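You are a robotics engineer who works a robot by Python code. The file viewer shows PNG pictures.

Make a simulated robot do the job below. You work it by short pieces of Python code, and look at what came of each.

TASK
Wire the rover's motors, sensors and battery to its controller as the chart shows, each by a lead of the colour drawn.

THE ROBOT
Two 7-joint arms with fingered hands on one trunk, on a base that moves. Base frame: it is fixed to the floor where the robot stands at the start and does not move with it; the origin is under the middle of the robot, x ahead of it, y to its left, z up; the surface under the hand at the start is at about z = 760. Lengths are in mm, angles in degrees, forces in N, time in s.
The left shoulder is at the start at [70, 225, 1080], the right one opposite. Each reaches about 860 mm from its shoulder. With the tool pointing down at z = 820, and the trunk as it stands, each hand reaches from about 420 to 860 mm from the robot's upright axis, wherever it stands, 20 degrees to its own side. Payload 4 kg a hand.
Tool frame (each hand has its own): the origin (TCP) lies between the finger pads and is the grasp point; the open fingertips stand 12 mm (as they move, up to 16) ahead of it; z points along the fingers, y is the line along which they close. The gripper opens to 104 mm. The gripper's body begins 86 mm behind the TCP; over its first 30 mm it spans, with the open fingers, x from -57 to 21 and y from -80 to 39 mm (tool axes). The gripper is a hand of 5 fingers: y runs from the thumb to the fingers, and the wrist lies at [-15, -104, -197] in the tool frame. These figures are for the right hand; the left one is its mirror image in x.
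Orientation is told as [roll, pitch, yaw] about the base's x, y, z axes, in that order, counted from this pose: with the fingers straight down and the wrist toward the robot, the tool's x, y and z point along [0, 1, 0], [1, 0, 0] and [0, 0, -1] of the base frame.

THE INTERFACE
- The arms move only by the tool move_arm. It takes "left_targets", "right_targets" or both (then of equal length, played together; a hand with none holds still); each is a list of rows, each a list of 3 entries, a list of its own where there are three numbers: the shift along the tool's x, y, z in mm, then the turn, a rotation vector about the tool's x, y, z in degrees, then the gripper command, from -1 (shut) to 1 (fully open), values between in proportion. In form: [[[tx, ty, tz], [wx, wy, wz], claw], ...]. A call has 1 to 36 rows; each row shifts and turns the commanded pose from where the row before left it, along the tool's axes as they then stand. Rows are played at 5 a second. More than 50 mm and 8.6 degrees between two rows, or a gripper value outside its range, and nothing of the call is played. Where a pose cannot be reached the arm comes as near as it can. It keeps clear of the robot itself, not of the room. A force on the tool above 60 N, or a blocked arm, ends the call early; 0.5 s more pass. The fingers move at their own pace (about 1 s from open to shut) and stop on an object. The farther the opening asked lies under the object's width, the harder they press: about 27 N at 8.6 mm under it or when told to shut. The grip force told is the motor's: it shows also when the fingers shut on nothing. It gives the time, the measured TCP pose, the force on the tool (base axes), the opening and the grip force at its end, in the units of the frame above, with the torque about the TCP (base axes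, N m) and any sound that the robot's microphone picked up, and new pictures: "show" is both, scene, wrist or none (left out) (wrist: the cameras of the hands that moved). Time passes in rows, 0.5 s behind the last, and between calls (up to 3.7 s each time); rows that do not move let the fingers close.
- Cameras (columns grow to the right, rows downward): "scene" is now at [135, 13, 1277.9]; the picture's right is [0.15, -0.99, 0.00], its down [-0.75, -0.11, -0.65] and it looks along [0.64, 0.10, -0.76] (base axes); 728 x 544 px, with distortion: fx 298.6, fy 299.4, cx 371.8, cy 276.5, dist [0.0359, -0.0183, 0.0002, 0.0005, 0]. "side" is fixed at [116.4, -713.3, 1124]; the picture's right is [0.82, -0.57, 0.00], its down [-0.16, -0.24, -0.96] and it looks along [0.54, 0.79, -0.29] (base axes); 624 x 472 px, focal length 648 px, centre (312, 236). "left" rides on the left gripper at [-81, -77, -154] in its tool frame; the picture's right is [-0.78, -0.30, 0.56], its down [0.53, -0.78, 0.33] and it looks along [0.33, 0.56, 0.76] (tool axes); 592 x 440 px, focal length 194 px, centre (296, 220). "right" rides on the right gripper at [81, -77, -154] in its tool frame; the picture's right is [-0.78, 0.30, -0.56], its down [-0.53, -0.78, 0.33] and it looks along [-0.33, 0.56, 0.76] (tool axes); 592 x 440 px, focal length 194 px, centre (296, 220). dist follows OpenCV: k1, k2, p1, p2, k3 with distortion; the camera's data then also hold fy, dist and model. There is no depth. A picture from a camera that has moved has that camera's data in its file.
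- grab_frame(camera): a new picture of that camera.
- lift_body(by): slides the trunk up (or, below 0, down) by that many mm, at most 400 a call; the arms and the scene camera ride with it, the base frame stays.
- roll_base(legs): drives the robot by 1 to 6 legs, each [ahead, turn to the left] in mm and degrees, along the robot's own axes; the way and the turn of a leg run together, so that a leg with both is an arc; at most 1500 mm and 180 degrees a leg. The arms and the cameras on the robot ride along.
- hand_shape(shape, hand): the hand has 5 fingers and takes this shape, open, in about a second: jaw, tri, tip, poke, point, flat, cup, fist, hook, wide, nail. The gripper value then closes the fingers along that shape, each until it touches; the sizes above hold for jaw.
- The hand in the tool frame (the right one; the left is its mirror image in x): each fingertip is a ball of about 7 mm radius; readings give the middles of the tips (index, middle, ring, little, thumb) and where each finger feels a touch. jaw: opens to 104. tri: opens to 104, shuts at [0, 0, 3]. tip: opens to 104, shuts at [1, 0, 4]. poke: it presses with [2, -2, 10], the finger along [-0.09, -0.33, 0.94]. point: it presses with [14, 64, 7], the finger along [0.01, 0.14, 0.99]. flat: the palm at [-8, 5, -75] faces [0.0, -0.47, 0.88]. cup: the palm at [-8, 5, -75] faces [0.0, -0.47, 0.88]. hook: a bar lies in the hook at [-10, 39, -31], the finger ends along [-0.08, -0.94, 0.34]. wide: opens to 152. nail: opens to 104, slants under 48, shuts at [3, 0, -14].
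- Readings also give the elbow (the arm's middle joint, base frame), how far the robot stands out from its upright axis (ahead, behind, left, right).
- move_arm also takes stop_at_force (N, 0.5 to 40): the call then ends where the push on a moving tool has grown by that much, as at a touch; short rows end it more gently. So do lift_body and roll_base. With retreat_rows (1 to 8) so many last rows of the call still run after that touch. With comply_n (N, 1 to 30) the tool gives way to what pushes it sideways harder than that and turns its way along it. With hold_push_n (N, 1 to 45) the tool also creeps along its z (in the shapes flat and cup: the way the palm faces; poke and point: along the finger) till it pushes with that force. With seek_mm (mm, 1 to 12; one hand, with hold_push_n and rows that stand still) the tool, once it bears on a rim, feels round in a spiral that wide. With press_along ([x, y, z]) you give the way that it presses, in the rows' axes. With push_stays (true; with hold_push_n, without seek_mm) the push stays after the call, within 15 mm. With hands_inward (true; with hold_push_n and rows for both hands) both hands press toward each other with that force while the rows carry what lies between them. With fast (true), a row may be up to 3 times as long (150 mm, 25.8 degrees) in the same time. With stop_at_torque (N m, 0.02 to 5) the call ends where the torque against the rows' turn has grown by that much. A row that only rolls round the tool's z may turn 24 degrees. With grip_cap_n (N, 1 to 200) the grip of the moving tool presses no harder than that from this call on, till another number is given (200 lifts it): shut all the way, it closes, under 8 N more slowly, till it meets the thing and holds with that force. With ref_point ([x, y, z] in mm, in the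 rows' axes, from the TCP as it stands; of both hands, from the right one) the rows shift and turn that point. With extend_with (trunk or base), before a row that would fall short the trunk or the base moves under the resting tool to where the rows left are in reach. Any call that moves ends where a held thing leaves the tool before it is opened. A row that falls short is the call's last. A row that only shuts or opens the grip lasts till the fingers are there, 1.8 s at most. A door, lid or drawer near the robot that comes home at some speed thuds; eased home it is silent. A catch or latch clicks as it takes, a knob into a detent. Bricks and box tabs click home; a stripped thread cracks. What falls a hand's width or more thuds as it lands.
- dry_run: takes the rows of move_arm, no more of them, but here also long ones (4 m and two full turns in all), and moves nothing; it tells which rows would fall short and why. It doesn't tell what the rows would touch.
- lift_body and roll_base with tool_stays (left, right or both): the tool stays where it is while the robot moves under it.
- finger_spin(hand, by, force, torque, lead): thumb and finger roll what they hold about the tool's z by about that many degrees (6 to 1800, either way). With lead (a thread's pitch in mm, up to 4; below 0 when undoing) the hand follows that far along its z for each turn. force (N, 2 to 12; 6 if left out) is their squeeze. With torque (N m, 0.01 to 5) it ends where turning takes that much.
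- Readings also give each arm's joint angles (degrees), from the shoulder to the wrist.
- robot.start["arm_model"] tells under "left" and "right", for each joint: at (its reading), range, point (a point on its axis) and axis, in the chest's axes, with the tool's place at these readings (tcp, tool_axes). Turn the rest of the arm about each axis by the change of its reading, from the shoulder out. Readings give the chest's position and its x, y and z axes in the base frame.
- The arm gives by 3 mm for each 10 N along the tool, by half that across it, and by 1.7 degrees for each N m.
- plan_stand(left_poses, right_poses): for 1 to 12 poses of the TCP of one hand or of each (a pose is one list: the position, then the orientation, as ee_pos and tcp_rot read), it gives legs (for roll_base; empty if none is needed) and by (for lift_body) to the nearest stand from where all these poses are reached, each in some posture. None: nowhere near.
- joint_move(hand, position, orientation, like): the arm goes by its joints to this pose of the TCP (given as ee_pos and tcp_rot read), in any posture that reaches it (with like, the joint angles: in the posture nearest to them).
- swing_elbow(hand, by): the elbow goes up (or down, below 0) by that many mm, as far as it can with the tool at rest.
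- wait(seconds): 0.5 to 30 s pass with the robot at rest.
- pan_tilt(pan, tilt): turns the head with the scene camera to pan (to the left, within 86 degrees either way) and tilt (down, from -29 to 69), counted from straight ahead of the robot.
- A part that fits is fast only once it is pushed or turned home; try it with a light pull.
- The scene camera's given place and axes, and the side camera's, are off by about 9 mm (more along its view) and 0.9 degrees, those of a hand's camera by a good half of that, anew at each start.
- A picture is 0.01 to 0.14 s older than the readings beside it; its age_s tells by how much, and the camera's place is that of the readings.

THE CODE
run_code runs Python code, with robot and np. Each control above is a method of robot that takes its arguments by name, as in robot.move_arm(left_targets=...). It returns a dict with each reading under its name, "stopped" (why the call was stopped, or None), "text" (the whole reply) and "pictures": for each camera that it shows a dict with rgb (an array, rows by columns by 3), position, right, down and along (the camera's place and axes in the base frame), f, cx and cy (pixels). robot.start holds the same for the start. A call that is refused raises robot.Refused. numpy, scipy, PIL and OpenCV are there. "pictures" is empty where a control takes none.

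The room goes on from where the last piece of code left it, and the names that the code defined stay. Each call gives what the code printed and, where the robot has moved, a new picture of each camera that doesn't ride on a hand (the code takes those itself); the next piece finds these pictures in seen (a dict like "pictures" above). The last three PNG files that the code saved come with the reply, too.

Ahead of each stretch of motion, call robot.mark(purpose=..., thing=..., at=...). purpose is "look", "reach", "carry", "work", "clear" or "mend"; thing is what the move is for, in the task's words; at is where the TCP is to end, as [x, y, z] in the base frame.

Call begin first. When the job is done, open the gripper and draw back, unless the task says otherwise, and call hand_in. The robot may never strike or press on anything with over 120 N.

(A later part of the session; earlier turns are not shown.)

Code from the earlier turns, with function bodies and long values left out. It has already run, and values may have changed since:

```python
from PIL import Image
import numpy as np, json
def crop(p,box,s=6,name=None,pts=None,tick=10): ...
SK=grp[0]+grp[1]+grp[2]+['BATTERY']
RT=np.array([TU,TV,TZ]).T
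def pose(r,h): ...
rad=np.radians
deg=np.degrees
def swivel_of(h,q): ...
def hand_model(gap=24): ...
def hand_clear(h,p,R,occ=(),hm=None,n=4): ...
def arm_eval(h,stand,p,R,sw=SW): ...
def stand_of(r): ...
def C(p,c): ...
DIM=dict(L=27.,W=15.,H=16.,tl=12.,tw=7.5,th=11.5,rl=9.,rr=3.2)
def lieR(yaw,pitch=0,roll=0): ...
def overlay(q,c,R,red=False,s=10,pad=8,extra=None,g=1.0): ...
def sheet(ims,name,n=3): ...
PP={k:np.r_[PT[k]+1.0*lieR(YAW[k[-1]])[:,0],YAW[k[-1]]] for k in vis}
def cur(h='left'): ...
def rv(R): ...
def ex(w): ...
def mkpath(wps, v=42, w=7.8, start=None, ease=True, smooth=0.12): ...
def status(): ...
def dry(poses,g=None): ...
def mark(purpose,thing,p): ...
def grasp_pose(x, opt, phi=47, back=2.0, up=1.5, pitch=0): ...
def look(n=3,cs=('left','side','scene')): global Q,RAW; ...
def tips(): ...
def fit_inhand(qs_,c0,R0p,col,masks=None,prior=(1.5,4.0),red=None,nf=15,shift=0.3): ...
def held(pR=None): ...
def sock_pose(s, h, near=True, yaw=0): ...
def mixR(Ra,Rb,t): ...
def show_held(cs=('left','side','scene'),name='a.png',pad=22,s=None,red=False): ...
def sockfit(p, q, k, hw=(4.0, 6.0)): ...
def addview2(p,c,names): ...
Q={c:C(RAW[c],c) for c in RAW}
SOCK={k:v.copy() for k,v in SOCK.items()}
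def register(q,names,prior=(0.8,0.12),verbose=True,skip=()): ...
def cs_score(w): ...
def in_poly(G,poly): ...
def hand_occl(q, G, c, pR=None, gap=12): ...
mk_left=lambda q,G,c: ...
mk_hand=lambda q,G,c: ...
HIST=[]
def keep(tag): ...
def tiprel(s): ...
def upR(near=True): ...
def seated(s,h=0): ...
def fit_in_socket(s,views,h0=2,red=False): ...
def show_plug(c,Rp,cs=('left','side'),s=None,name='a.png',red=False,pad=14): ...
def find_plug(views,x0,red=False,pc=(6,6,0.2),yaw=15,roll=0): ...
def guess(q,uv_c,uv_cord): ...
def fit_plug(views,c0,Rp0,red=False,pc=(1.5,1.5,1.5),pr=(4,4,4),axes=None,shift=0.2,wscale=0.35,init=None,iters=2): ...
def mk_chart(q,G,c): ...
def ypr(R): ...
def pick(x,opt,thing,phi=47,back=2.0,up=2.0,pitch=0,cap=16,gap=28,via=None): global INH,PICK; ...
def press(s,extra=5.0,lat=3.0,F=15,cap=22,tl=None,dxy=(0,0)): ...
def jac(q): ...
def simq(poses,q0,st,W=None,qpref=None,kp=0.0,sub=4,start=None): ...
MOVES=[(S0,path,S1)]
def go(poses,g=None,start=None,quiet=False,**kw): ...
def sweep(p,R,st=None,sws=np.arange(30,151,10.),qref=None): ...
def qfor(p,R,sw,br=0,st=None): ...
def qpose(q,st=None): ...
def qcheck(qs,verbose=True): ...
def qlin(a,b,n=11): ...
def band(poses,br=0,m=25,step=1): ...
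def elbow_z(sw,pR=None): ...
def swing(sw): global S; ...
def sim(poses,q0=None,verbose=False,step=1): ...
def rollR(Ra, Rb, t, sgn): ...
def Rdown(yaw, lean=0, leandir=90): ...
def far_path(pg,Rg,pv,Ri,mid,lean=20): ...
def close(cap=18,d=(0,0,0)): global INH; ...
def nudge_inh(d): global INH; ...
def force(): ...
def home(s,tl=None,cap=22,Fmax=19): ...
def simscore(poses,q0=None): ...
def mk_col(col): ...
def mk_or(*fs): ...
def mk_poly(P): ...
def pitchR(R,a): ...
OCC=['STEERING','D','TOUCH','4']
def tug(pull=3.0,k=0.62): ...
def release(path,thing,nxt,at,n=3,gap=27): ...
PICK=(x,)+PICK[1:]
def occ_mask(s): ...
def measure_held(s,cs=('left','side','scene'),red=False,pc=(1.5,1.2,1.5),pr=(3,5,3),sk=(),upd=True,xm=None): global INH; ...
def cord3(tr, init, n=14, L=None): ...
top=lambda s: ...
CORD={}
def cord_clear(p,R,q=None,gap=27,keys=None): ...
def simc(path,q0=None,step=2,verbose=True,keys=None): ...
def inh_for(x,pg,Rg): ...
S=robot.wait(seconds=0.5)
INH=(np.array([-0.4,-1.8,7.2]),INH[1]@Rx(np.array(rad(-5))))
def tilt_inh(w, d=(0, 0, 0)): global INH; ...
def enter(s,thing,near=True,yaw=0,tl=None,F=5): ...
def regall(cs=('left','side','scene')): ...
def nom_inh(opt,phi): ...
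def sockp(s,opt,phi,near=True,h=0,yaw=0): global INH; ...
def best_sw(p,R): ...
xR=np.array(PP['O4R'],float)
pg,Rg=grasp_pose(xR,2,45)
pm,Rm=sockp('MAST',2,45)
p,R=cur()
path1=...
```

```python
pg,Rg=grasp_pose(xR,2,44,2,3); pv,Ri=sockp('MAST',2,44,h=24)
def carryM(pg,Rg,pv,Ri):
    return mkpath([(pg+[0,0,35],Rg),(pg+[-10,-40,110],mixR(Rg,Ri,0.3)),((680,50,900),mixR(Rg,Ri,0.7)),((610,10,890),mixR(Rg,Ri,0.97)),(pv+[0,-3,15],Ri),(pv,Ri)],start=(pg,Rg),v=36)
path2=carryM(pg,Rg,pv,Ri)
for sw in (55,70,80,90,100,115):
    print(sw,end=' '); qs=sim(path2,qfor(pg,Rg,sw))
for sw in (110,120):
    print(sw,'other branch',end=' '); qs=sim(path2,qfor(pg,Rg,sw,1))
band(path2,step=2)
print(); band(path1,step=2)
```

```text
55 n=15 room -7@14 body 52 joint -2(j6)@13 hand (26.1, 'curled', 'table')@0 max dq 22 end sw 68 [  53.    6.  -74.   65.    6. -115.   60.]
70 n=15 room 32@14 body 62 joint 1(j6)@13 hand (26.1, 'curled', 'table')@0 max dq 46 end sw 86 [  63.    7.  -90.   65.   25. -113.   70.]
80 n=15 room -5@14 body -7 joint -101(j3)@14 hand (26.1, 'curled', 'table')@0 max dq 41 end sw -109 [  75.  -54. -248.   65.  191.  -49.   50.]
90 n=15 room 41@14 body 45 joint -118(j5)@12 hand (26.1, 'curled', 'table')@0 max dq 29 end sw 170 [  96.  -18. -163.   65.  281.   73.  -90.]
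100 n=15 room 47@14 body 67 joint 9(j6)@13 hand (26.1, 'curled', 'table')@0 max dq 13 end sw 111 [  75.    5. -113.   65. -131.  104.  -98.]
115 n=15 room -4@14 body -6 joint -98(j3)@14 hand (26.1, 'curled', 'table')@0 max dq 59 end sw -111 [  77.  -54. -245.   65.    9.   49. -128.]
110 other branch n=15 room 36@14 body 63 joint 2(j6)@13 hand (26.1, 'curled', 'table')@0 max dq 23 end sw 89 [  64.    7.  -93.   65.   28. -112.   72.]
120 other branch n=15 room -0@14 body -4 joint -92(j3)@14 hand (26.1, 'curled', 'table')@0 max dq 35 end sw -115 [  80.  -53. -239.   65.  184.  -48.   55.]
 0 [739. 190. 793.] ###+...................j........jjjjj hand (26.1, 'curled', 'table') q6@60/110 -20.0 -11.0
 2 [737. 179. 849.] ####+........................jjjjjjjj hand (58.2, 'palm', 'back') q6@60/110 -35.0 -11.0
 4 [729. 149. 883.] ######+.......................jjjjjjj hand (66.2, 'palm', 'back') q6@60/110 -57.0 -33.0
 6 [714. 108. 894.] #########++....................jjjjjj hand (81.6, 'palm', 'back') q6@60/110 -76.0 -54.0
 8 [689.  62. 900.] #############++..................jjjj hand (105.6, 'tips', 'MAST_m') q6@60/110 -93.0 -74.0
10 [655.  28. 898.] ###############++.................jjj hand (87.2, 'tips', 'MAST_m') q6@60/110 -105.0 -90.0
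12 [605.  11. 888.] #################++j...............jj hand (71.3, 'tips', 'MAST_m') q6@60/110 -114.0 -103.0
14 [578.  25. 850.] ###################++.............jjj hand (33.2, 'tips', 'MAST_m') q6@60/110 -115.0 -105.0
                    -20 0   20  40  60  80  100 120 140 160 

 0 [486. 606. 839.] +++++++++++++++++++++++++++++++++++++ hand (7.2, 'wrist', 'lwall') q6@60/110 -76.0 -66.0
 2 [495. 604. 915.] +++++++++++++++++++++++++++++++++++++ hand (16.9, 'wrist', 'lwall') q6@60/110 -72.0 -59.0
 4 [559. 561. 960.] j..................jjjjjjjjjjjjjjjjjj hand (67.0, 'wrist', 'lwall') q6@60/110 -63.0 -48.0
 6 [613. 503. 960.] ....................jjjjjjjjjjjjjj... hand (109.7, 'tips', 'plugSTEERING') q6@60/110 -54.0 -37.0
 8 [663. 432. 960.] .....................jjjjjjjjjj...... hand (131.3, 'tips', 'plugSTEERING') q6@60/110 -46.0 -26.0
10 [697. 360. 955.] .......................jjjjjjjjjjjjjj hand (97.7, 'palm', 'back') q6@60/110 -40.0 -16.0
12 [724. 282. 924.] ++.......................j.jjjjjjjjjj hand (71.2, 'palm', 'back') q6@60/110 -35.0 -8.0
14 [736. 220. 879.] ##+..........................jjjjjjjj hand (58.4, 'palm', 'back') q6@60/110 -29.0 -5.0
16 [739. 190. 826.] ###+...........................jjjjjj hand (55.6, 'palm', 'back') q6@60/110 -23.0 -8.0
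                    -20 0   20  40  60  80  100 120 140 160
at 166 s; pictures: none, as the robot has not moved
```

```python
xL=np.array(PP['O4L'],float)
print(find_plug([(Q['side'],mk_col('O')),(Q['scene'],None),(Q['left'],None)],xL),xL)
pg,Rg=grasp_pose(xL,1,47); print(hand_clear('left',pg,Rg,OCC,hand_model(27)),cord_clear(pg,Rg)); sweep(pg,Rg,sws=np.arange(30,101,15.))
p,R=cur()
path1=mkpath([(p-R[:,2]*10+[0,0,16],R),(p+[5,5,65],mixR(R,Rg,0.12)),((580,610,925),mixR(R,Rg,0.45)),((700,610,915),mixR(R,Rg,0.8)),(pg+[0,0,95],mixR(R,Rg,0.97)),(pg+[0,0,55],Rg)])
qs=simc(path1)
pv,Ri=sockp('DRIVE',1,47,h=24)
path2=mkpath([(pg+[0,0,35],Rg),(pg+[-20,0,110],mixR(Rg,Ri,0.3)),((640,595,905),mixR(Rg,Ri,0.75)),(pv+[3,0,20],Ri),(pv,Ri)],start=(pg,Rg),v=36)
qs2=simc(path2,simq([(pg,Rg)],qs[-1],stand_of(S))[-1])
```

```text
[738.52 600.89 767.2   90.28] [739.33 600.83 767.    90.14]
[(9.3, 'fingers', 'table'), (25.2, 'cam', 'ctl'), (31.7, 'curled', 'table'), (34.4, 'cam', 'STEERING_m')] [(28, 'D', 'wrist'), (64, '3', 'wrist'), (183, '4', 'cam')]
  sw 30 room 115 body 102 [  9.  38.  11.  60. -14. -49.  10.] [ 166.   49. -170.]
  sw 45 room 115 body 115 [  8.  46.  -2.  60.  -8. -50.  20.] [ 172.   50. -160.]
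  sw 60 room 115 body 125 [ 10.  53. -16.  60.  -1. -51.  30.] [ 179.   51. -150.]
  sw 75 room 115 body 134 [ 15.  59. -34.  60.   5. -50.  40.] [-175.   50. -140.]
  sw 90 room 115 body 139 [ 26.  65. -56.  60.  12. -49.  50.] [-168.   49. -130.]
n=15 room 14@0 body 105 joint -20(j1)@14 hand (10.3, 'tips', 'plugEDGE')@0 max dq 22 end sw 137 [-86. 116.  23.  71.  32. -43.  80.]
cords (13, '3', 'tips') @ 0
  0 [486. 601. 842.] sw 42 [-35.  39.  58.  57. 113. -82. -29.] (10.3, 'tips', 'plugEDGE') (13, '3', 'tips')
  2 [494. 598. 892.] sw 47 [-47.  37.  64.  80. 105. -72. -19.] (48.2, 'wrist', 'lwall') (24, '3', 'tips')
  4 [534. 605. 917.] sw 51 [-51.  43.  65.  89.  93. -65. -11.] (77.1, 'tips', 'plugEDGE') (47, '3', 'tips')
  6 [585. 610. 925.] sw 57 [-53.  52.  61.  92.  79. -58.  -1.] (106.5, 'tips', 'DRIVE_m') (86, '3', 'tips')
  8 [640. 610. 923.] sw 65 [-52.  62.  52.  91.  61. -53.  11.] (107.1, 'tips', 'DRIVE_m') (133, '3', 'tips')
  10 [693. 610. 916.] sw 80 [-50.  77.  37.  87.  46. -50.  28.] (100.8, 'palm', 'back') (118, '3', 'cam')
  12 [736. 598. 881.] sw 121 [-66. 105.  19.  79.  36. -42.  64.] (59.2, 'palm', 'back') (82, 'D', 'cam')
  14 [739. 597. 826.] sw 137 [-86. 116.  23.  71.  32. -43.  80.] (56.5, 'fingers', 'back') (47, 'D', 'cam')
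  14 [739. 597. 826.] sw 137 [-86. 116.  23.  71.  32. -43.  80.] (56.5, 'fingers', 'back') (47, 'D', 'cam')
n=15 room 51@14 body 123 joint -29(j1)@0 hand (29.1, 'fingers', 'table')@0 max dq 18 end sw 49 [-32.  48.  46.  59. 117. -67. -30.]
cords (41, 'D', 'wrist') @ 0
  0 [739. 597. 791.] sw 143 [-95. 121.  25.  64.  32. -40.  86.] (29.1, 'fingers', 'table') (41, 'D', 'wrist')
  2 [735. 597. 844.] sw 127 [-75. 108.  22.  74.  35. -35.  72.] (61.0, 'fingers', 'back') (64, 'D', 'cam')
  4 [721. 597. 879.] sw 102 [-51.  90.  19.  78.  53. -33.  41.] (75.1, 'fingers', 'back') (114, '3', 'cam')
  6 [700. 596. 893.] sw 81 [-48.  76.  34.  78.  73. -38.  13.] (95.9, 'fingers', 'back') (135, '3', 'cam')
  8 [670. 596. 902.] sw 68 [-46.  66.  43.  76.  90. -45.  -4.] (96.8, 'tips', 'DRIVE_m') (139, 'D', 'tips')
  10 [636. 595. 905.] sw 59 [-42.  59.  48.  72. 103. -54. -15.] (88.4, 'tips', 'DRIVE_m') (121, '3', 'tips')
  12 [592. 585. 885.] sw 53 [-39.  51.  50.  68. 113. -62. -23.] (60.9, 'wrist', 'lwall') (75, '3', 'tips')
  14 [578. 583. 850.] sw 49 [-32.  48.  46.  59. 117. -67. -30.] (33.2, 'tips', 'DRIVE_m') (60, '3', 'fingers')
  14 [578. 583. 850.] sw 49 [-32.  48.  46.  59. 117. -67. -30.] (33.2, 'tips', 'DRIVE_m') (60, '3', 'fingers')
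at 166 s; pictures: none, as the robot has not moved
```

```python
for Sa,poses,Sb in MOVES:
    if len(poses)<8: continue
    qa=Sa['left_joint angles']; qb=Sb['left_joint angles']; qs=simq(poses,qa,stand_of(Sb))
    print(Sb['t'],len(poses),(pose(Sa,'left')[0]@RT).round(),'->',poses[-1][0].round(),'sw',round(deg(swivel_of('left',qa))),'->',round(deg(swivel_of('left',qb))),'sim',round(deg(swivel_of('left',qs[-1]))),np.round(qb),'min q1',qs[:,0].min().round())
p,R=cur()
for nm,wps in {'late':[(p-R[:,2]*10+[0,0,16],R),(p+[8,0,65],mixR(R,Rg,0.05)),((600,585,925),mixR(R,Rg,0.15)),((710,585,905),mixR(R,Rg,0.45)),(pg+[0,-5,95],mixR(R,Rg,0.85)),(pg+[0,0,55],Rg)],
               'right':[(p-R[:,2]*10+[0,0,16],R),(p+[8,0,65],mixR(R,Rg,0.05)),((600,550,935),mixR(R,Rg,0.25)),((710,540,905),mixR(R,Rg,0.65)),(pg+[0,-25,90],mixR(R,Rg,0.95)),(pg+[0,0,55],Rg)]}.items():
    pa=mkpath(wps)
    for sw in (41,30,20): print(nm,sw,end=' '); sim(pa,qfor(p,R,sw))
```

```text
56.0 19 [408. 755. 772.] -> [588. 273. 854.] sw 28 -> 8 sim -10 [-12.  13.  36. 106.  59. -64.  10.] min q1 -34.0
67.2 8 [589. 272. 833.] -> [575. 300. 945.] sw 12 -> 17 sim 16 [-16.  22.  41. 119.  63. -70.  26.] min q1 -16.0
71.0 8 [575. 300. 945.] -> [669.  52. 919.] sw 76 -> 42 sim 43 [ 18.  36. -21. 100.  31. -47.  72.] min q1 -48.0
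85.6 28 [ 668. -162.  771.] -> [484.  97. 842.] sw 88 -> 98 sim 98 [ 65.  55. -98.  88. -42.  60.  17.] min q1 58.0
99.0 21 [487.  96. 820.] -> [607. 158. 925.] sw 99 -> 97 sim 98 [ 53.  78. -86. 105.  30.  10.  58.] min q1 51.0
102.2 14 [604. 157. 929.] -> [658. 246. 817.] sw 97 -> 102 sim 106 [  70.   43. -106.   86.   34.  -88.   73.] min q1 58.0
114.1 14 [647. 225. 901.] -> [529. 271. 854.] sw 44 -> 35 sim 32 [-31.  25.  26. 112.  76. -44.  13.] min q1 -41.0
127.1 12 [533. 315. 905.] -> [698. 540. 834.] sw 41 -> 74 sim 74 [ -1.  66. -17.  87.  10. -64.  40.] min q1 -37.0
134.8 17 [693. 557. 772.] -> [529. 314. 852.] sw 71 -> 40 sim 40 [-34.  28.  31. 109.  85. -44.   7.] min q1 -39.0
149.6 16 [540. 349. 915.] -> [722. 105. 827.] sw 43 -> 40 sim 40 [ 31.  34. -23.  69.  74. -57. -96.] min q1 -35.0
157.2 13 [723. 103. 774.] -> [ 611.  369. 1000.] sw 38 -> 38 sim 37 [-22.  48.  43.  98. 106. -67. -37.] min q1 -21.0
160.2 11 [610. 370. 998.] -> [486. 595. 841.] sw 38 -> 40 sim 41 [-34.  36.  59.  58. 115. -81. -30.] min q1 -40.0
late 41 n=17 room 14@0 body 106 joint 24(j1)@2 hand (9.6, 'tips', 'plugEDGE')@0 max dq 13 end sw 70 [  8.  63. -20.  71.   8. -57.  32.]
late 30 n=17 room 14@0 body 101 joint 27(j6)@0 hand (9.6, 'tips', 'plugEDGE')@0 max dq 13 end sw 61 [  5.  58. -11.  71.   5. -57.  26.]
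late 20 n=17 room 14@0 body 97 joint 22(j6)@0 hand (9.6, 'tips', 'plugEDGE')@0 max dq 13 end sw 52 [  4.  53.  -2.  71.   1. -58.  20.]
right 41 n=16 room 14@0 body 106 joint -18(j1)@15 hand (9.9, 'tips', 'plugEDGE')@0 max dq 15 end sw 140 [-84. 118.  19.  71.  33. -42.  82.]
right 30 n=16 room 14@0 body 101 joint 27(j6)@0 hand (9.9, 'tips', 'plugEDGE')@0 max dq 13 end sw 65 [  6.  60. -15.  71.   6. -57.  29.]
right 20 n=16 room 14@0 body 97 joint 22(j6)@0 hand (9.9, 'tips', 'plugEDGE')@0 max dq 13 end sw 55 [  5.  55.  -5.  71.   2. -58.  22.]
at 166 s; pictures: none, as the robot has not moved
```

```python
p,R=cur()
path1=mkpath([(p-R[:,2]*7+[0,0,18],R),(p+[8,0,65],mixR(R,Rg,0.04)),((600,590,922),mixR(R,Rg,0.12)),((712,592,900),mixR(R,Rg,0.4)),(pg+[0,-2,92],mixR(R,Rg,0.82)),(pg+[0,0,55],Rg)])
qs=simc(path1,step=3); dry(path1)
release(path1,'blue plug in the EDGE sensor','left plug of the orange lead (for DRIVE)',pg)
look(); regall(('side','scene'))
x1=find_plug([(Q['side'],mk_or(mk_col('O'),mk_hand)),(Q['left'],mk_left)],xL); print(x1)
show_plug(x1[:3],lieR(x1[3]))
fit_in_socket('EDGE',[(Q['side'],None),(Q['scene'],None)],0)
Image.fromarray(RAW['left']['rgb'].astype(np.uint8)).resize((1184,880),Image.LANCZOS).save('c.png')
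```

```text
n=17 room 17@0 body 107 joint 25(j1)@2 hand (9.6, 'tips', 'plugEDGE')@0 max dq 13 end sw 69 [  8.  62. -19.  71.   8. -57.  31.]
cords (12, '3', 'tips') @ 0
  0 [486. 599. 842.] sw 42 [-35.  39.  58.  58. 113. -82. -29.] (9.6, 'tips', 'plugEDGE') (12, '3', 'tips')
  3 [563. 590. 918.] sw 44 [-38.  47.  59.  70. 108. -74. -15.] (42.1, 'wrist', 'lwall') (57, '3', 'tips')
  6 [677. 591. 912.] sw 53 [-24.  64.  38.  61.  99. -61. -14.] (90.0, 'wrist', 'lwall') (142, 'D', 'tips')
  9 [724. 593. 892.] sw 68 [-18.  73.  16.  65.  82. -46.  -1.] (68.9, 'palm', 'back') (167, 'D', 'tips')
  12 [738. 594. 872.] sw 76 [ -6.  75.  -5.  72.  48. -46.  22.] (55.9, 'palm', 'back') (122, 'D', 'cam')
  15 [739. 596. 834.] sw 70 [  6.  64. -17.  72.  13. -56.  31.] (56.3, 'fingers', 'back') (52, 'D', 'cam')
  16 [739. 597. 826.] sw 69 [  8.  62. -19.  71.   8. -57.  31.] (56.5, 'fingers', 'back') (47, 'D', 'cam')
every row is in reach
t 170.7 stop: None | p [740.33 596.88 827.4 ] F [-0.06  0.19 -0.2 ] Tq [-0.03  0.01 -0.03] gap 26.5 gf 0.0 
  q [8.0, 62.9, -19.6, 70.9, 8.8, -56.8, 31.4] sw 70 arm clear 149 chest z 1236.3 tips [0.0, 21.1, 3.4] [0.2, -21.5, 2.6]
   left joints allow a turn about the tool's z of : [80.0, -80.0]
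  err [0.99 0.29 1.49] [-0.2  -0.   -0.15]
[741.19 602.65 767.12  90.08]
EDGE housing bottom - socket [0.57 0.57 2.78] tilt [ 5.34 -1.88  3.95]
at 171 s; pictures: scene, side, a.png, c.png
```

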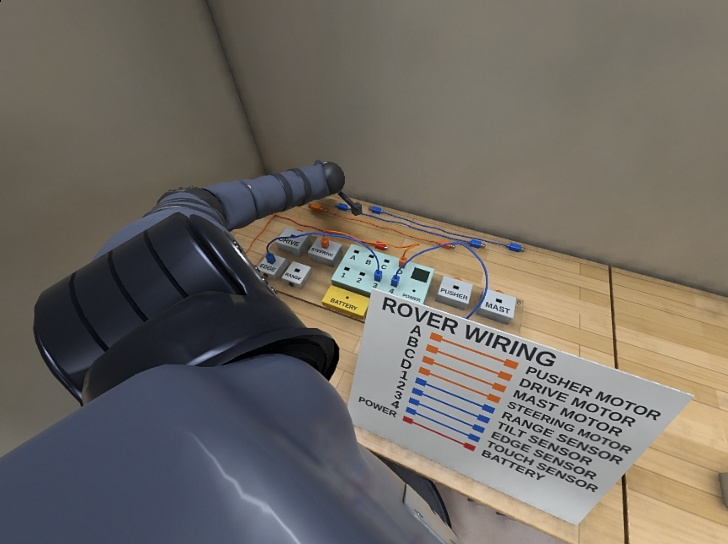

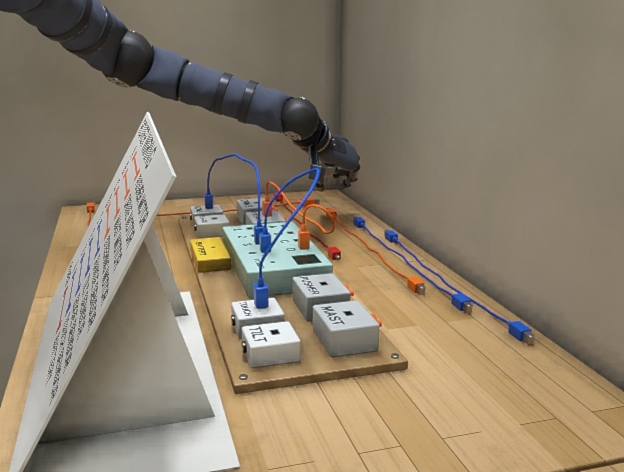

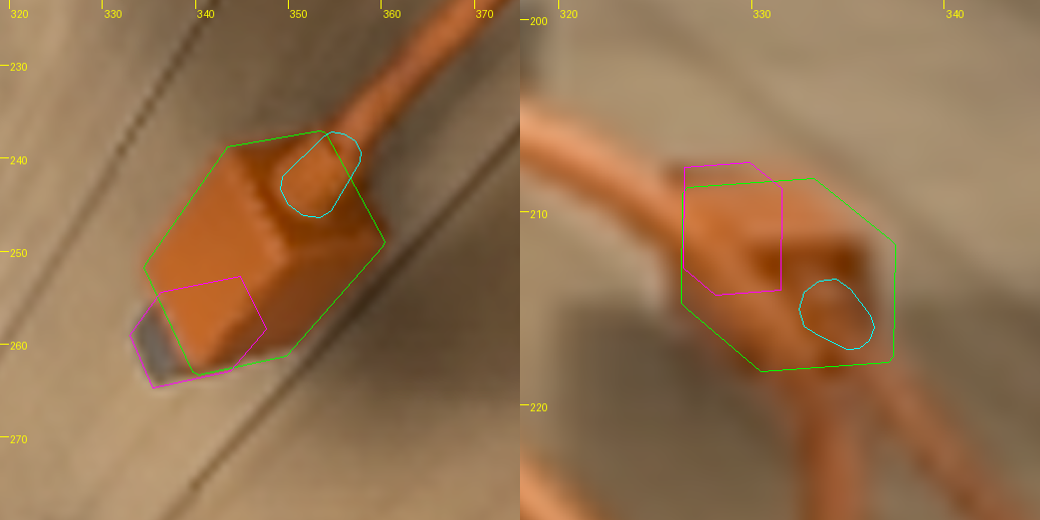

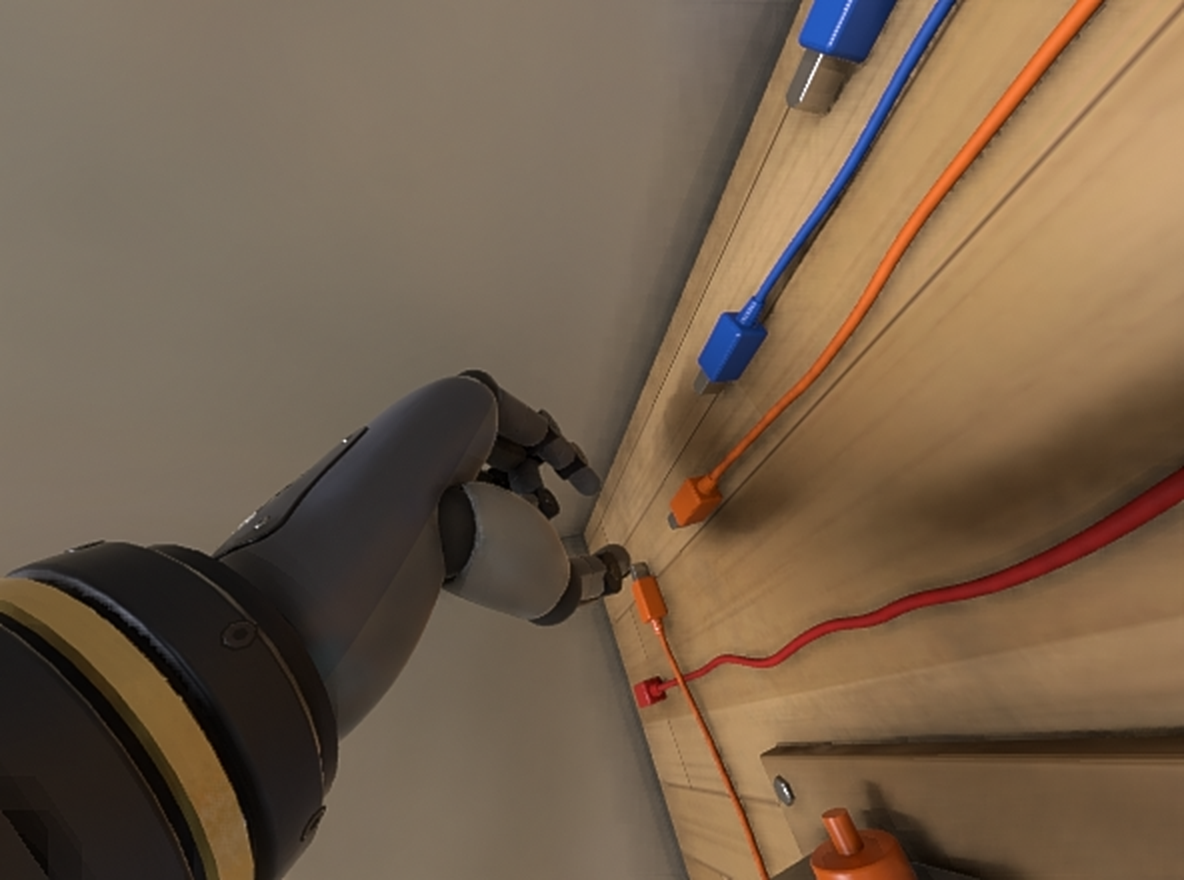

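```python
look(n=8); regall(('side','scene'))
ims=[]
for s in ('EDGE','STEERING','TOUCH'):
    ims.append(overlay(Q['side'],*seated(s,0),pad=6,g=1.2))
for s in ('EDGE','STEERING','3'):
    ims.append(overlay(Q['scene'],*seated(s,0),pad=6,g=1.2))
sheet(ims,'a.png')
for s in OCC: fit_in_socket(s,[(Q['side'],None),(Q['scene'],None)] if s!='TOUCH' else [(Q['side'],None)],0)
print(SOCK['EDGE'],SOCK['TOUCH'])
```

```text
STEERING housing bottom - socket [-0.11 -0.66  2.74] tilt [0.1  0.67 0.87]
D housing bottom - socket [ 0.03 -0.04  2.39] tilt [ 0.83 -1.18 -3.75]
TOUCH housing bottom - socket [0.64 2.32 0.82] tilt [ 8.83 -2.44 -0.21]
4 housing bottom - socket [2.43 1.76 2.17] tilt [  6.97 -13.85   6.27]
3 housing bottom - socket [ 5.27 -1.48 -1.49] tilt [ -1.93 -10.72   7.03]
EDGE housing bottom - socket [ 0.58 -0.19  3.18] tilt [ 2.88 -1.5   3.45]
[484.65 588.2  800.  ] [484.83  93.82 800.  ]
at 171 s; pictures: a.png
```

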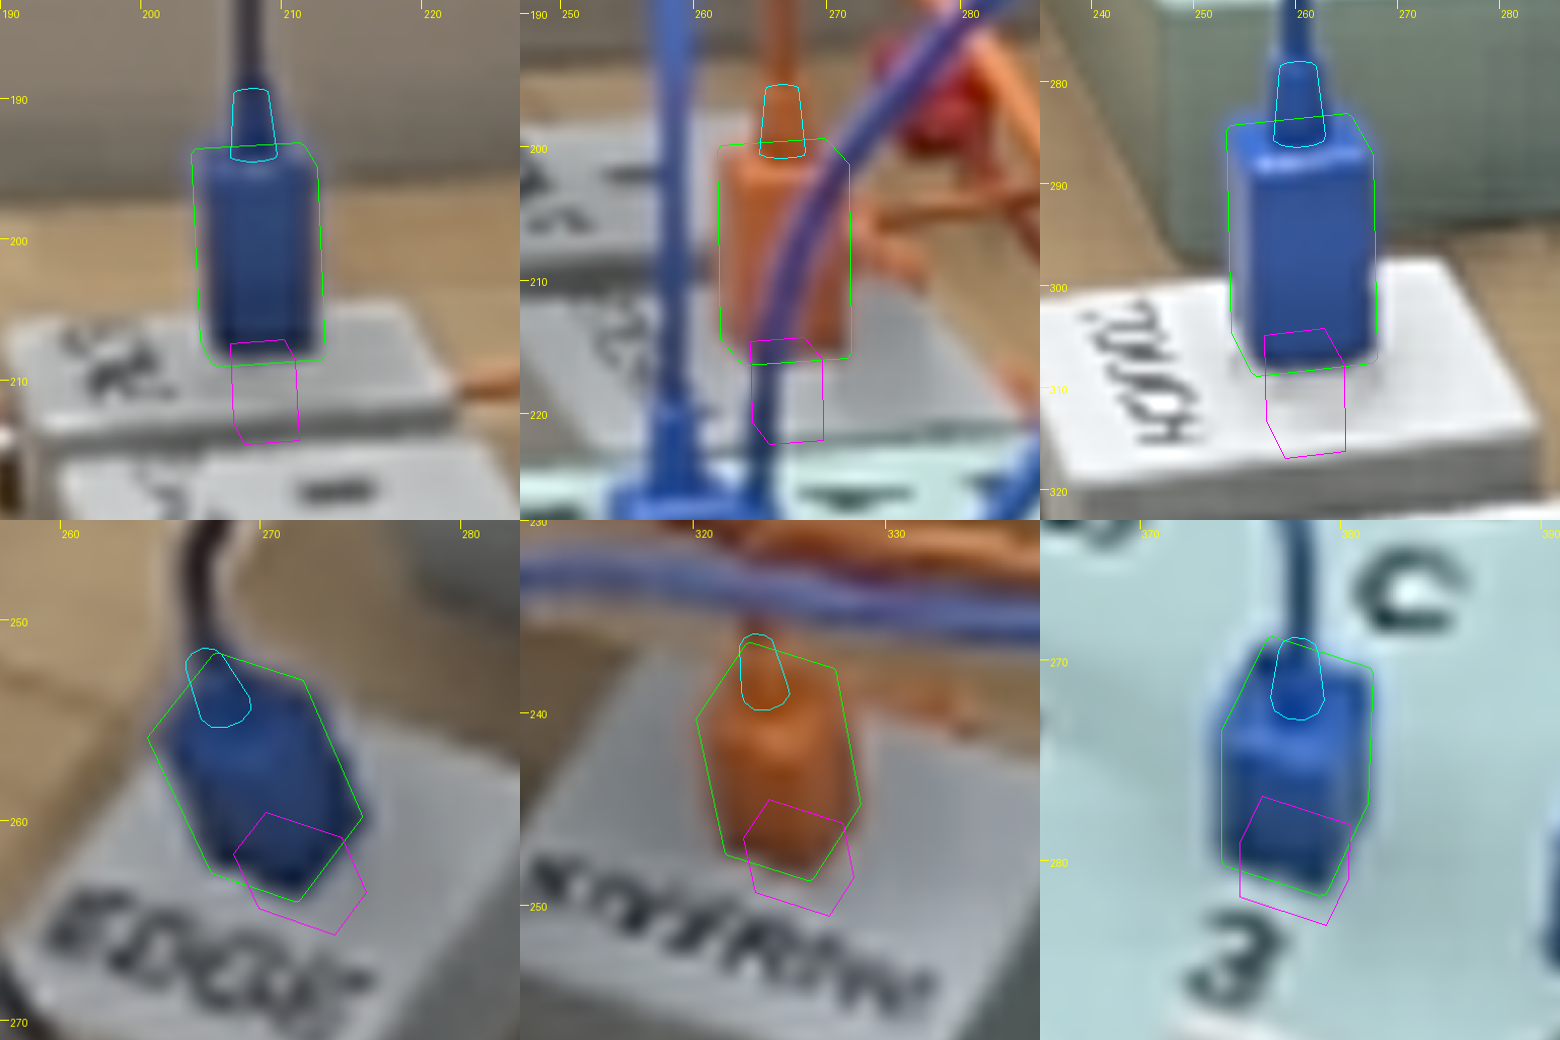

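```python
print([h[0] for h in HIST])
H_=dict((h[0],h) for h in HIST)
qa=register(C(H_['at3'][2]['left'],'left'),SK,verbose=False,skip=OCC)[0]
qb=register(C(H_['atEDGE'][2]['left'],'left'),SK,verbose=False,skip=OCC)[0]
ims=[overlay(q,*seated(s,0),pad=5,g=1.2) for q,s in ((qa,'D'),(qa,'4'),(qa,'STEERING'),(qa,'TOUCH'),(qb,'STEERING'),(qb,'3'))]
sheet(ims,'a.png')
```

```text
['steer hover', 'steer tilted', 'steer home', 'O2L closed', 'D hover', 'D touch', 'D press', 'after D', 'B4R hover', 'B4R closed', 'TOUCH hover', 'mid', 'B4L hover', 'B4L closed', '4 hover', '4 home', 'B1L hover', 'B1L closed', '3 hover', 'at3', 'atEDGE']
at 171 s; pictures: a.png
```

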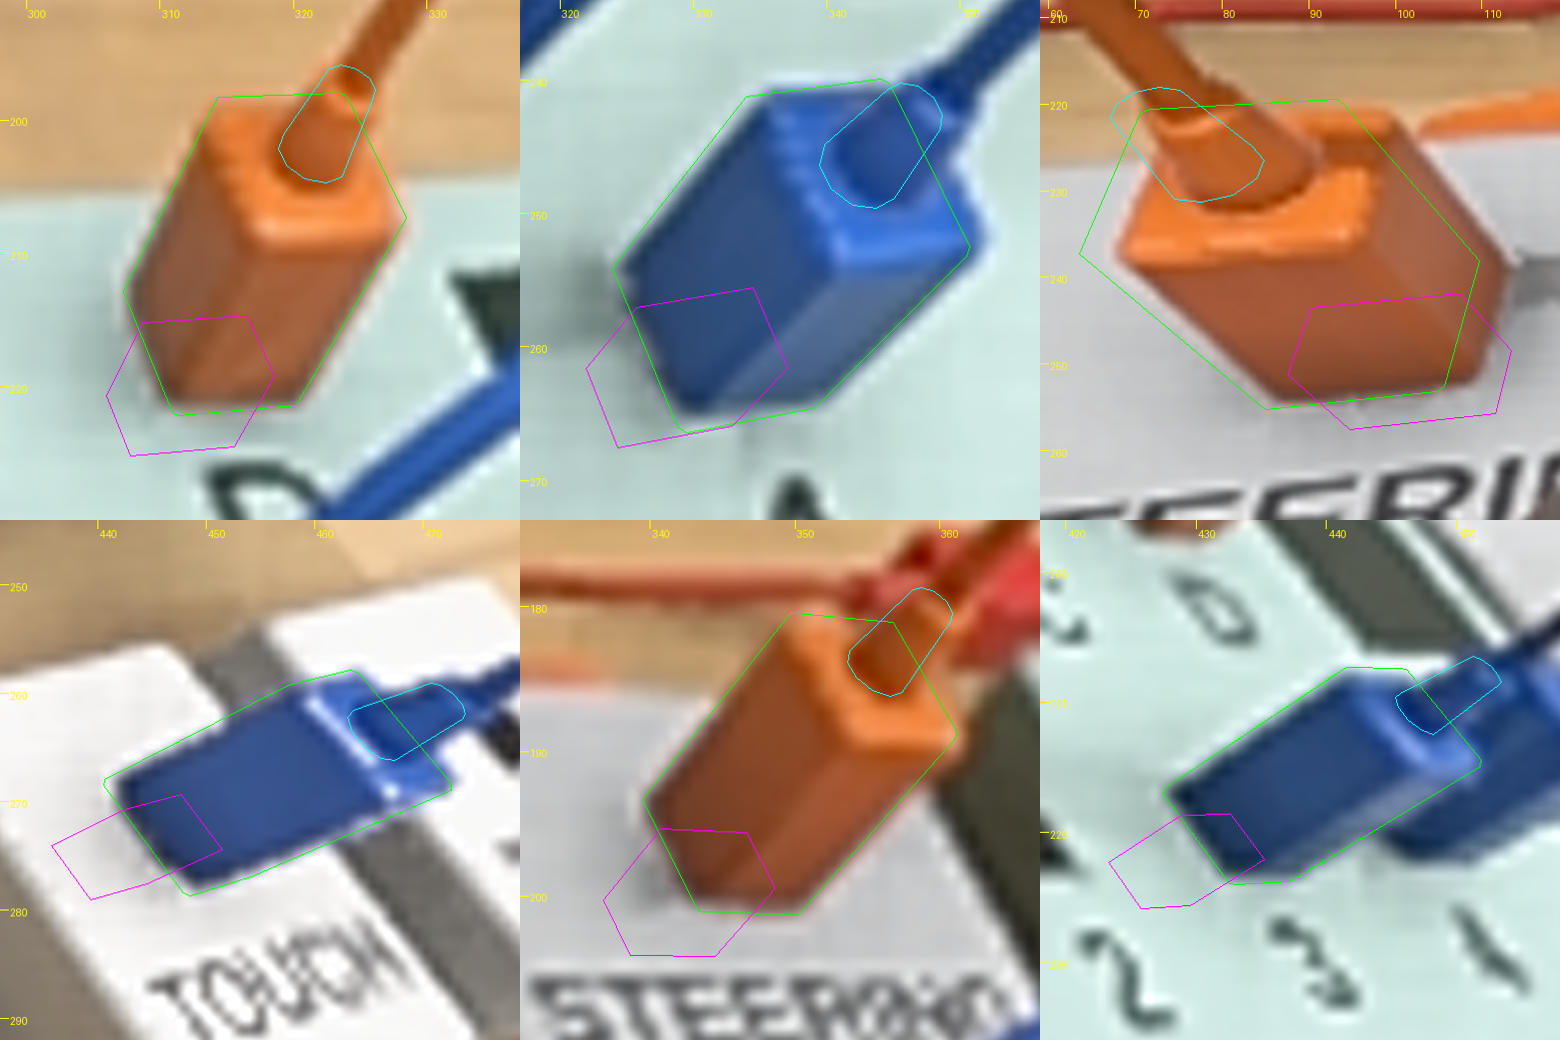

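```python
DIM.update(W=14.5,H=14.0)
xg=np.array([740.5,602.0,767.0,90.1])
pick(xg,1,'left plug of the orange lead (for DRIVE)',phi=47,gap=27,up=2.0)
if not S['stopped'] or cur()[0][2]<PICK[2][2]+3:
    close(18)
    look(); show_held()
    pg,Rg=cur(); pv,Ri=sock_pose('DRIVE',24)
    path2=mkpath([(pg+[0,0,35],Rg),(pg+[-8,-4,105],mixR(Rg,Ri,0.35)),((670,585,900),mixR(Rg,Ri,0.85)),(pv+[8,0,24],Ri),(pv,Ri)],v=36)
    qs2=simc(path2,step=3); dry(path2)
```

```text
[(9.8, 'fingers', 'table'), (26.7, 'cam', 'ctl'), (32.2, 'curled', 'table'), (35.2, 'cam', 'STEERING_m')]
above: err [-0.02 -0.71 -1.11] None
t 173.1 stop: None | p [740.77 597.13 771.  ] F [-0.13 -0.25  0.6 ] Tq [-0.02  0.02  0.  ] gap 26.5 gf 0.0 
  q [11.2, 55.8, -21.8, 60.6, 1.9, -50.0, 33.4] sw 66 arm clear 117 chest z 1236.3 tips [0.0, 21.1, 3.4] [0.2, -21.5, 2.6]
   left_touch : [None, None, None, None, [-3.2, -24.7, 12.3]]
   left joints allow a turn about the tool's z of : [70.0, -60.0]
  err [ 0.27 -0.33 -0.41] [-0.3  -0.1  -0.31]
t 174.8 stop: None | p [740.52 597.26 770.9 ] F [0.19 1.33 0.5 ] Tq [ 0.01 -0.02 -0.01] gap 12.1 gf 8.0 
  q [11.1, 55.8, -21.7, 60.6, 1.9, -50.0, 33.5] sw 66 arm clear 117 chest z 1236.3 tips [-1.3, 12.2, 3.7] [0.2, -14.2, 3.1]
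   left_mean force : [0.1, 0.1, 0.36]
   left_touch : [[-0.3, 8.1, 5.5], None, None, None, [0.0, -9.7, 2.4]]
   right_mean force : [0.01, 0.23, -0.07]
   left joints allow a turn about the tool's z of : [70.0, -60.0]
  err [-0.25  0.13 -0.1 ] [-0.  -0.1  0. ]
in hand [ 1.52 -1.3   5.35]
n=15 room 52@14 body 123 joint 31(j1)@12 hand (30.9, 'fingers', 'table')@0 max dq 16 end sw 49 [-33.  48.  47.  60. 117. -67. -29.]
cords (30, '3', 'forearm') @ 0
  0 [741. 597. 792.] sw 67 [  9.  58. -21.  65.   4. -53.  33.] (30.9, 'fingers', 'table') (30, '3', 'forearm')
  3 [737. 595. 859.] sw 78 [ -5.  74.  -9.  74.  38. -46.  28.] (59.5, 'fingers', 'back') (93, 'D', 'cam')
  6 [724. 591. 886.] sw 81 [-30.  78.  16.  70.  82. -36.   6.] (72.0, 'fingers', 'back') (149, '3', 'cam')
  9 [691. 587. 899.] sw 61 [-28.  66.  33.  62. 103. -51. -16.] (105.6, 'fingers', 'back') (142, 'D', 'tips')
  12 [607. 582. 887.] sw 51 [-35.  52.  47.  64. 114. -64. -23.] (58.6, 'wrist', 'lwall') (89, '3', 'tips')
  14 [578. 581. 851.] sw 49 [-33.  48.  47.  60. 117. -67. -29.] (33.6, 'tips', 'DRIVE_m') (60, '3', 'fingers')
every row is in reach
at 175 s; pictures: scene, side, a.png
```

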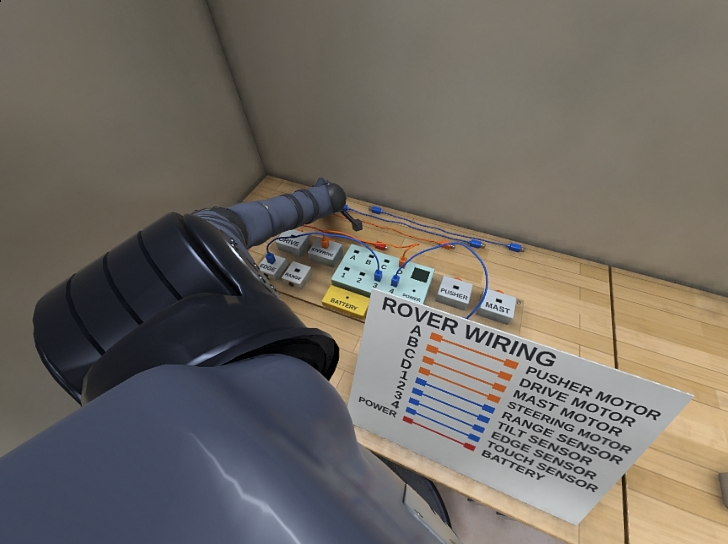

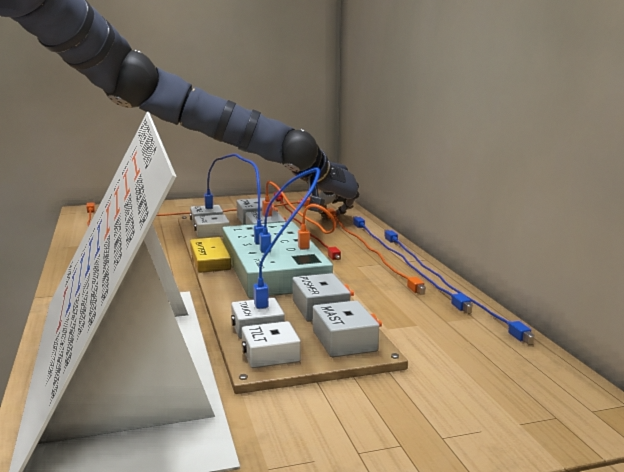

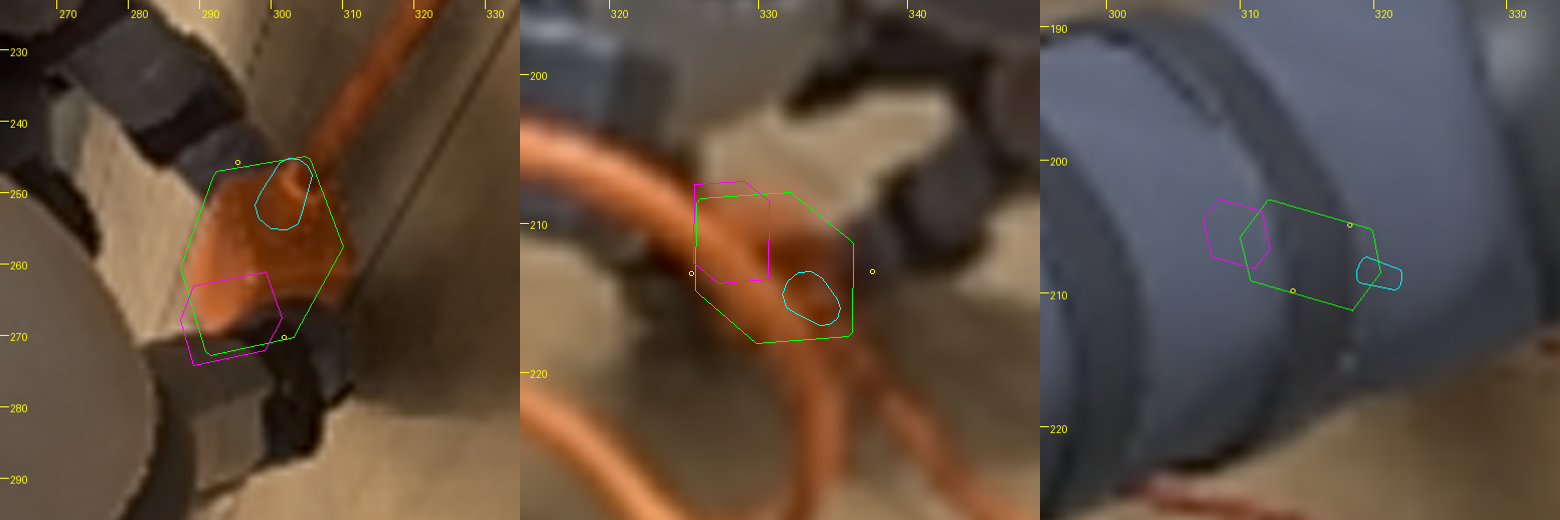

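```python
mark('carry','orange plug to the DRIVE motor',pv)
go(path2,grip_cap_n=20)
look(); measure_held('DRIVE')
Image.fromarray(RAW['left']['rgb'].astype(np.uint8)).resize((1184,880),Image.LANCZOS).save('c.png')
```

```text
t 178.3 stop: None | p [577.14 580.69 852.6 ] F [ 1.36  0.98 -0.5 ] Tq [ 0.03  0.01 -0.03] gap 11.3 gf 9.3 
  q [-32.7, 47.7, 46.7, 60.1, 116.2, -66.7, -28.8] sw 49 arm clear 52 chest z 1237.1 tips [-1.3, 12.2, 3.7] [0.2, -14.2, 3.1]
   left_touch : [[-0.4, 7.8, 3.7], None, None, None, [-0.6, -8.7, 3.0]]
   left joints allow a turn about the tool's z of : [30.0, -120.0]
  err [-0.71 -0.47  1.95] [0.3  0.21 0.19]
reg [-0.89 -1.24  0.05] [-0.03 -0.01  0.04] {'A': (0.1, 0.0), 'B': (0.0, -0.1), 'C': (0.1, 0.0), '1': (0.0, 0.0), '2': (0.1, 0.1), 'PUSHER': (-0.1, -0.0), 'BATTERY': (-0.1, -0.0)}
shift [-0.68 -0.56  0.51] turn [ 2.95 -0.93 -0.74] tip-sock [-1.06  0.43 14.99] in hand [ 0.77 -1.98  5.4 ]
at 178 s; pictures: scene, side, a.png, c.png
```

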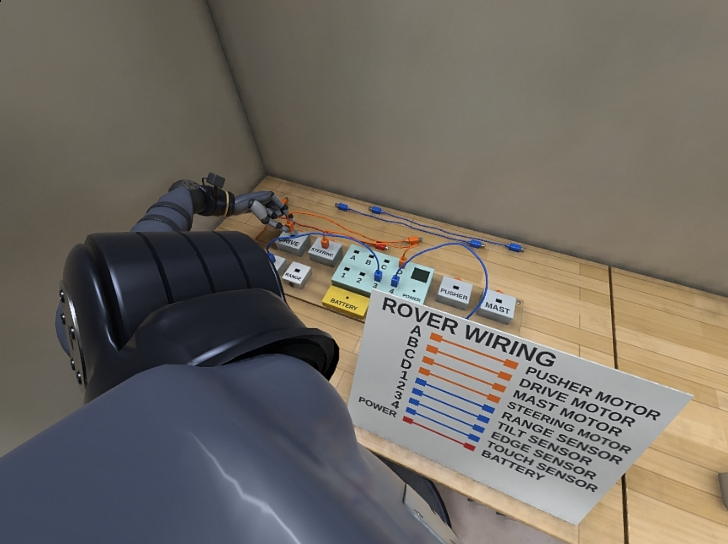

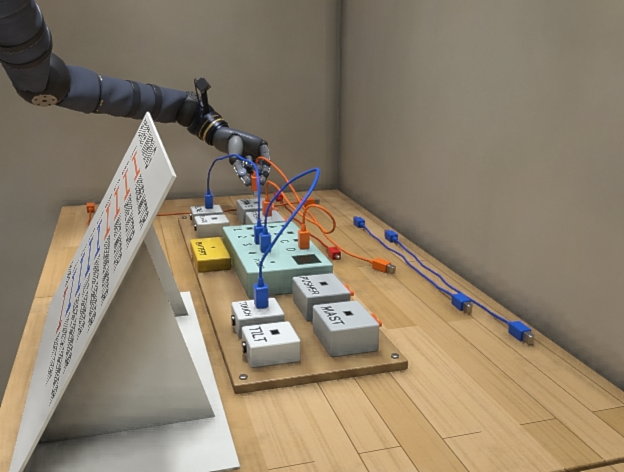

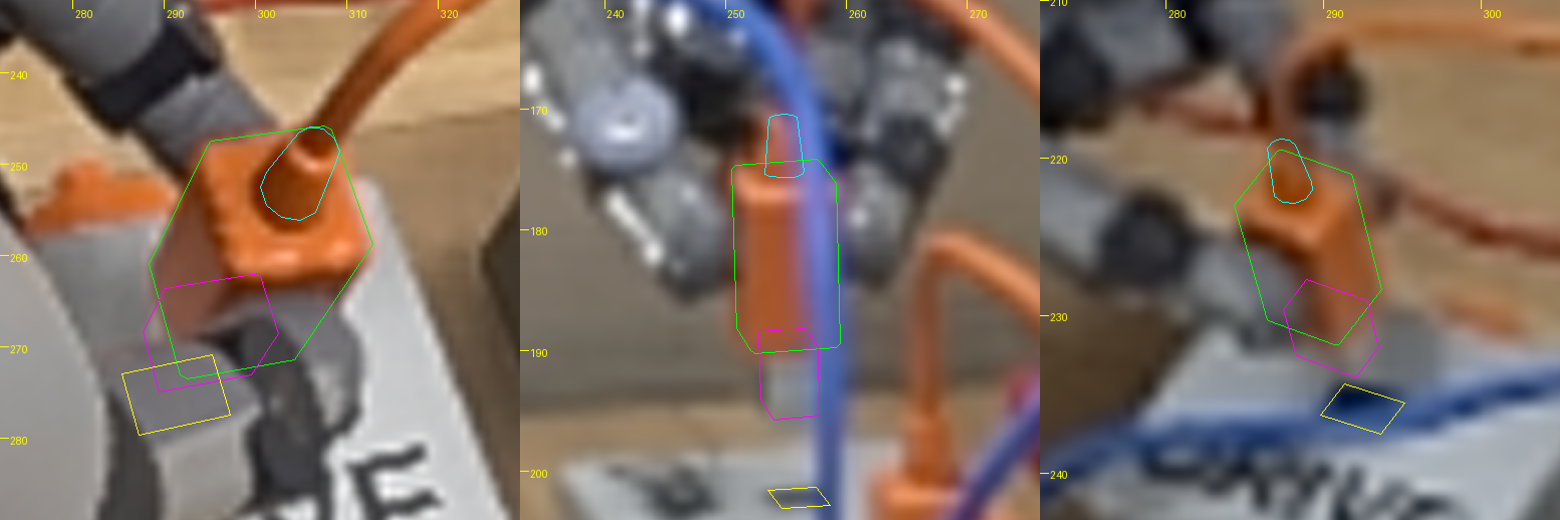

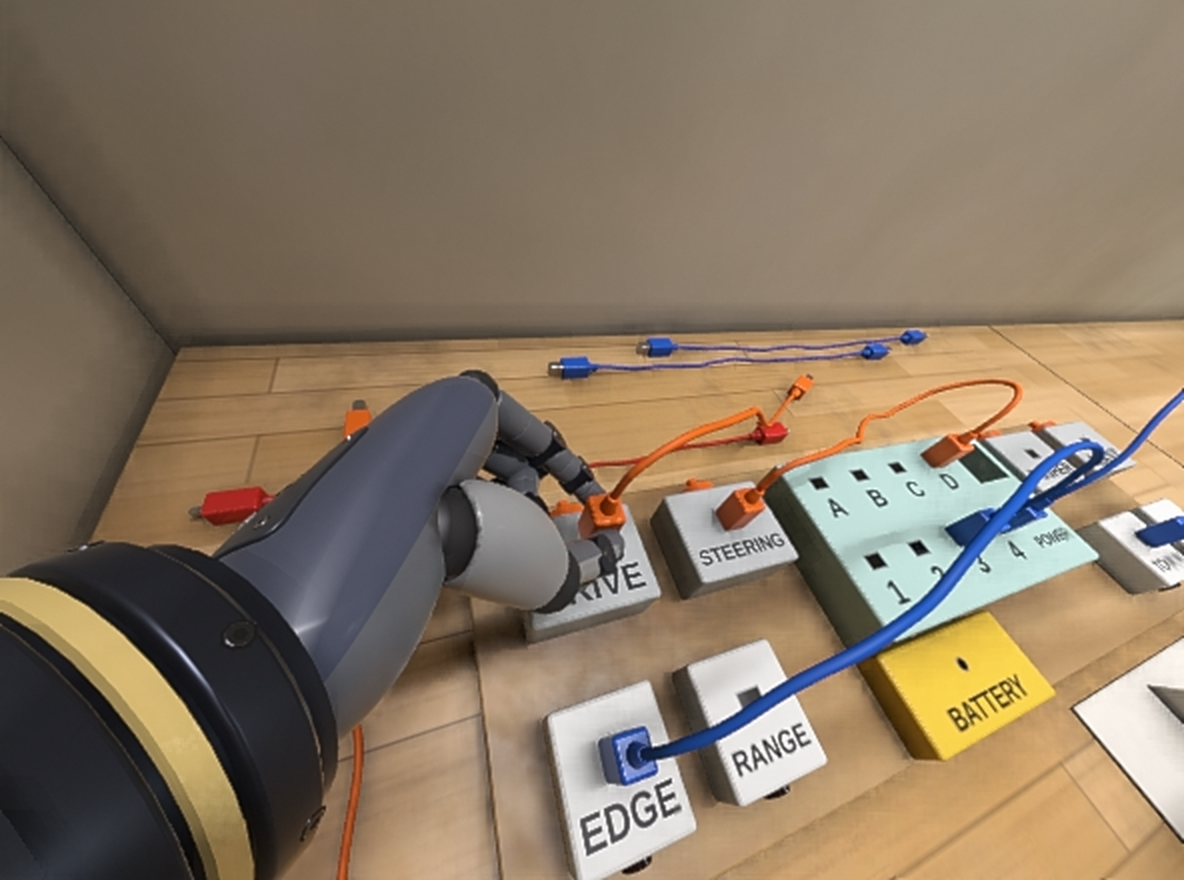

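```python
def plug_in(s,thing,near=True,yaw=0,tl=None,red=False,**mk):
    enter(s,thing,near,yaw,tl); ok=False; off=(tl or DIM['tl'])-DIM['tl']
    if tiprel(s)[2]-off<-2.8:
        h=home(s); print('heard',h)
        if h: ok=tug(); print('held',ok)
    if ok: OCC.append(s)
    look(); measure_held(s,upd=False,red=red,**mk); return ok
plug_in('DRIVE','orange plug into the DRIVE motor')
```

```text
before [0.97 0.6  2.11] None
t 181.5 stop: stopped in row 7 (left hand): the force on the tool changed by as much as was asked; the commanded pose now lies on the row's line, as far along as the tool got | p [578.66 582.46 831.  ] F [0.7  0.44 1.8 ] Tq [-0.01 -0.06 -0.02] gap 10.4 gf 20.5 
  q [-26.4, 48.1, 43.4, 51.1, 117.3, -70.3, -32.7] sw 46 arm clear 44 chest z 1237.0 tips [-1.3, 10.5, 4.6] [0.6, -12.6, 2.4]
   left_touch : [[-0.6, 7.3, 3.6], None, None, None, [-0.2, -8.1, 2.9]]
   left joints allow a turn about the tool's z of : [20.0, -100.0]
   stopped in row 7 (left hand) : the force on the tool changed by as much as was asked; the commanded pose now lies on the row's line, as far along as the tool got
  err [-0.17  0.16  3.08] [ 0.1  0.  -0. ]
tip [ 0.02  0.33 -6.39]
  tip [ 1.66 -0.01 -9.1 ] F [0.82 0.7  7.9 ] grip 21.9 None None
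  tip [ -0.83   1.39 -13.3 ] F [2.56 1.17 9.3 ] grip 21.8 snap None
heard snap
tug: rose 1.1 F [ 2.57  0.02 -2.  ]
held True
reg [-0.91 -0.38 -0.08] [-0.03  0.02  0.05] {'A': (0.1, 0.0), 'B': (-0.0, -0.1), 'C': (0.0, 0.0), '1': (0.0, 0.0), '2': (0.1, 0.1), 'PUSHER': (-0.1, -0.0), 'BATTERY': (-0.1, 0.0)}
shift [-0.1  -1.48  1.64] turn [ 0.87 -0.84 -0.54] tip-sock [ -0.33  -0.19 -10.54] in hand [-1.44 -2.11  5.51]
at 185 s; pictures: scene, side, a.png
```

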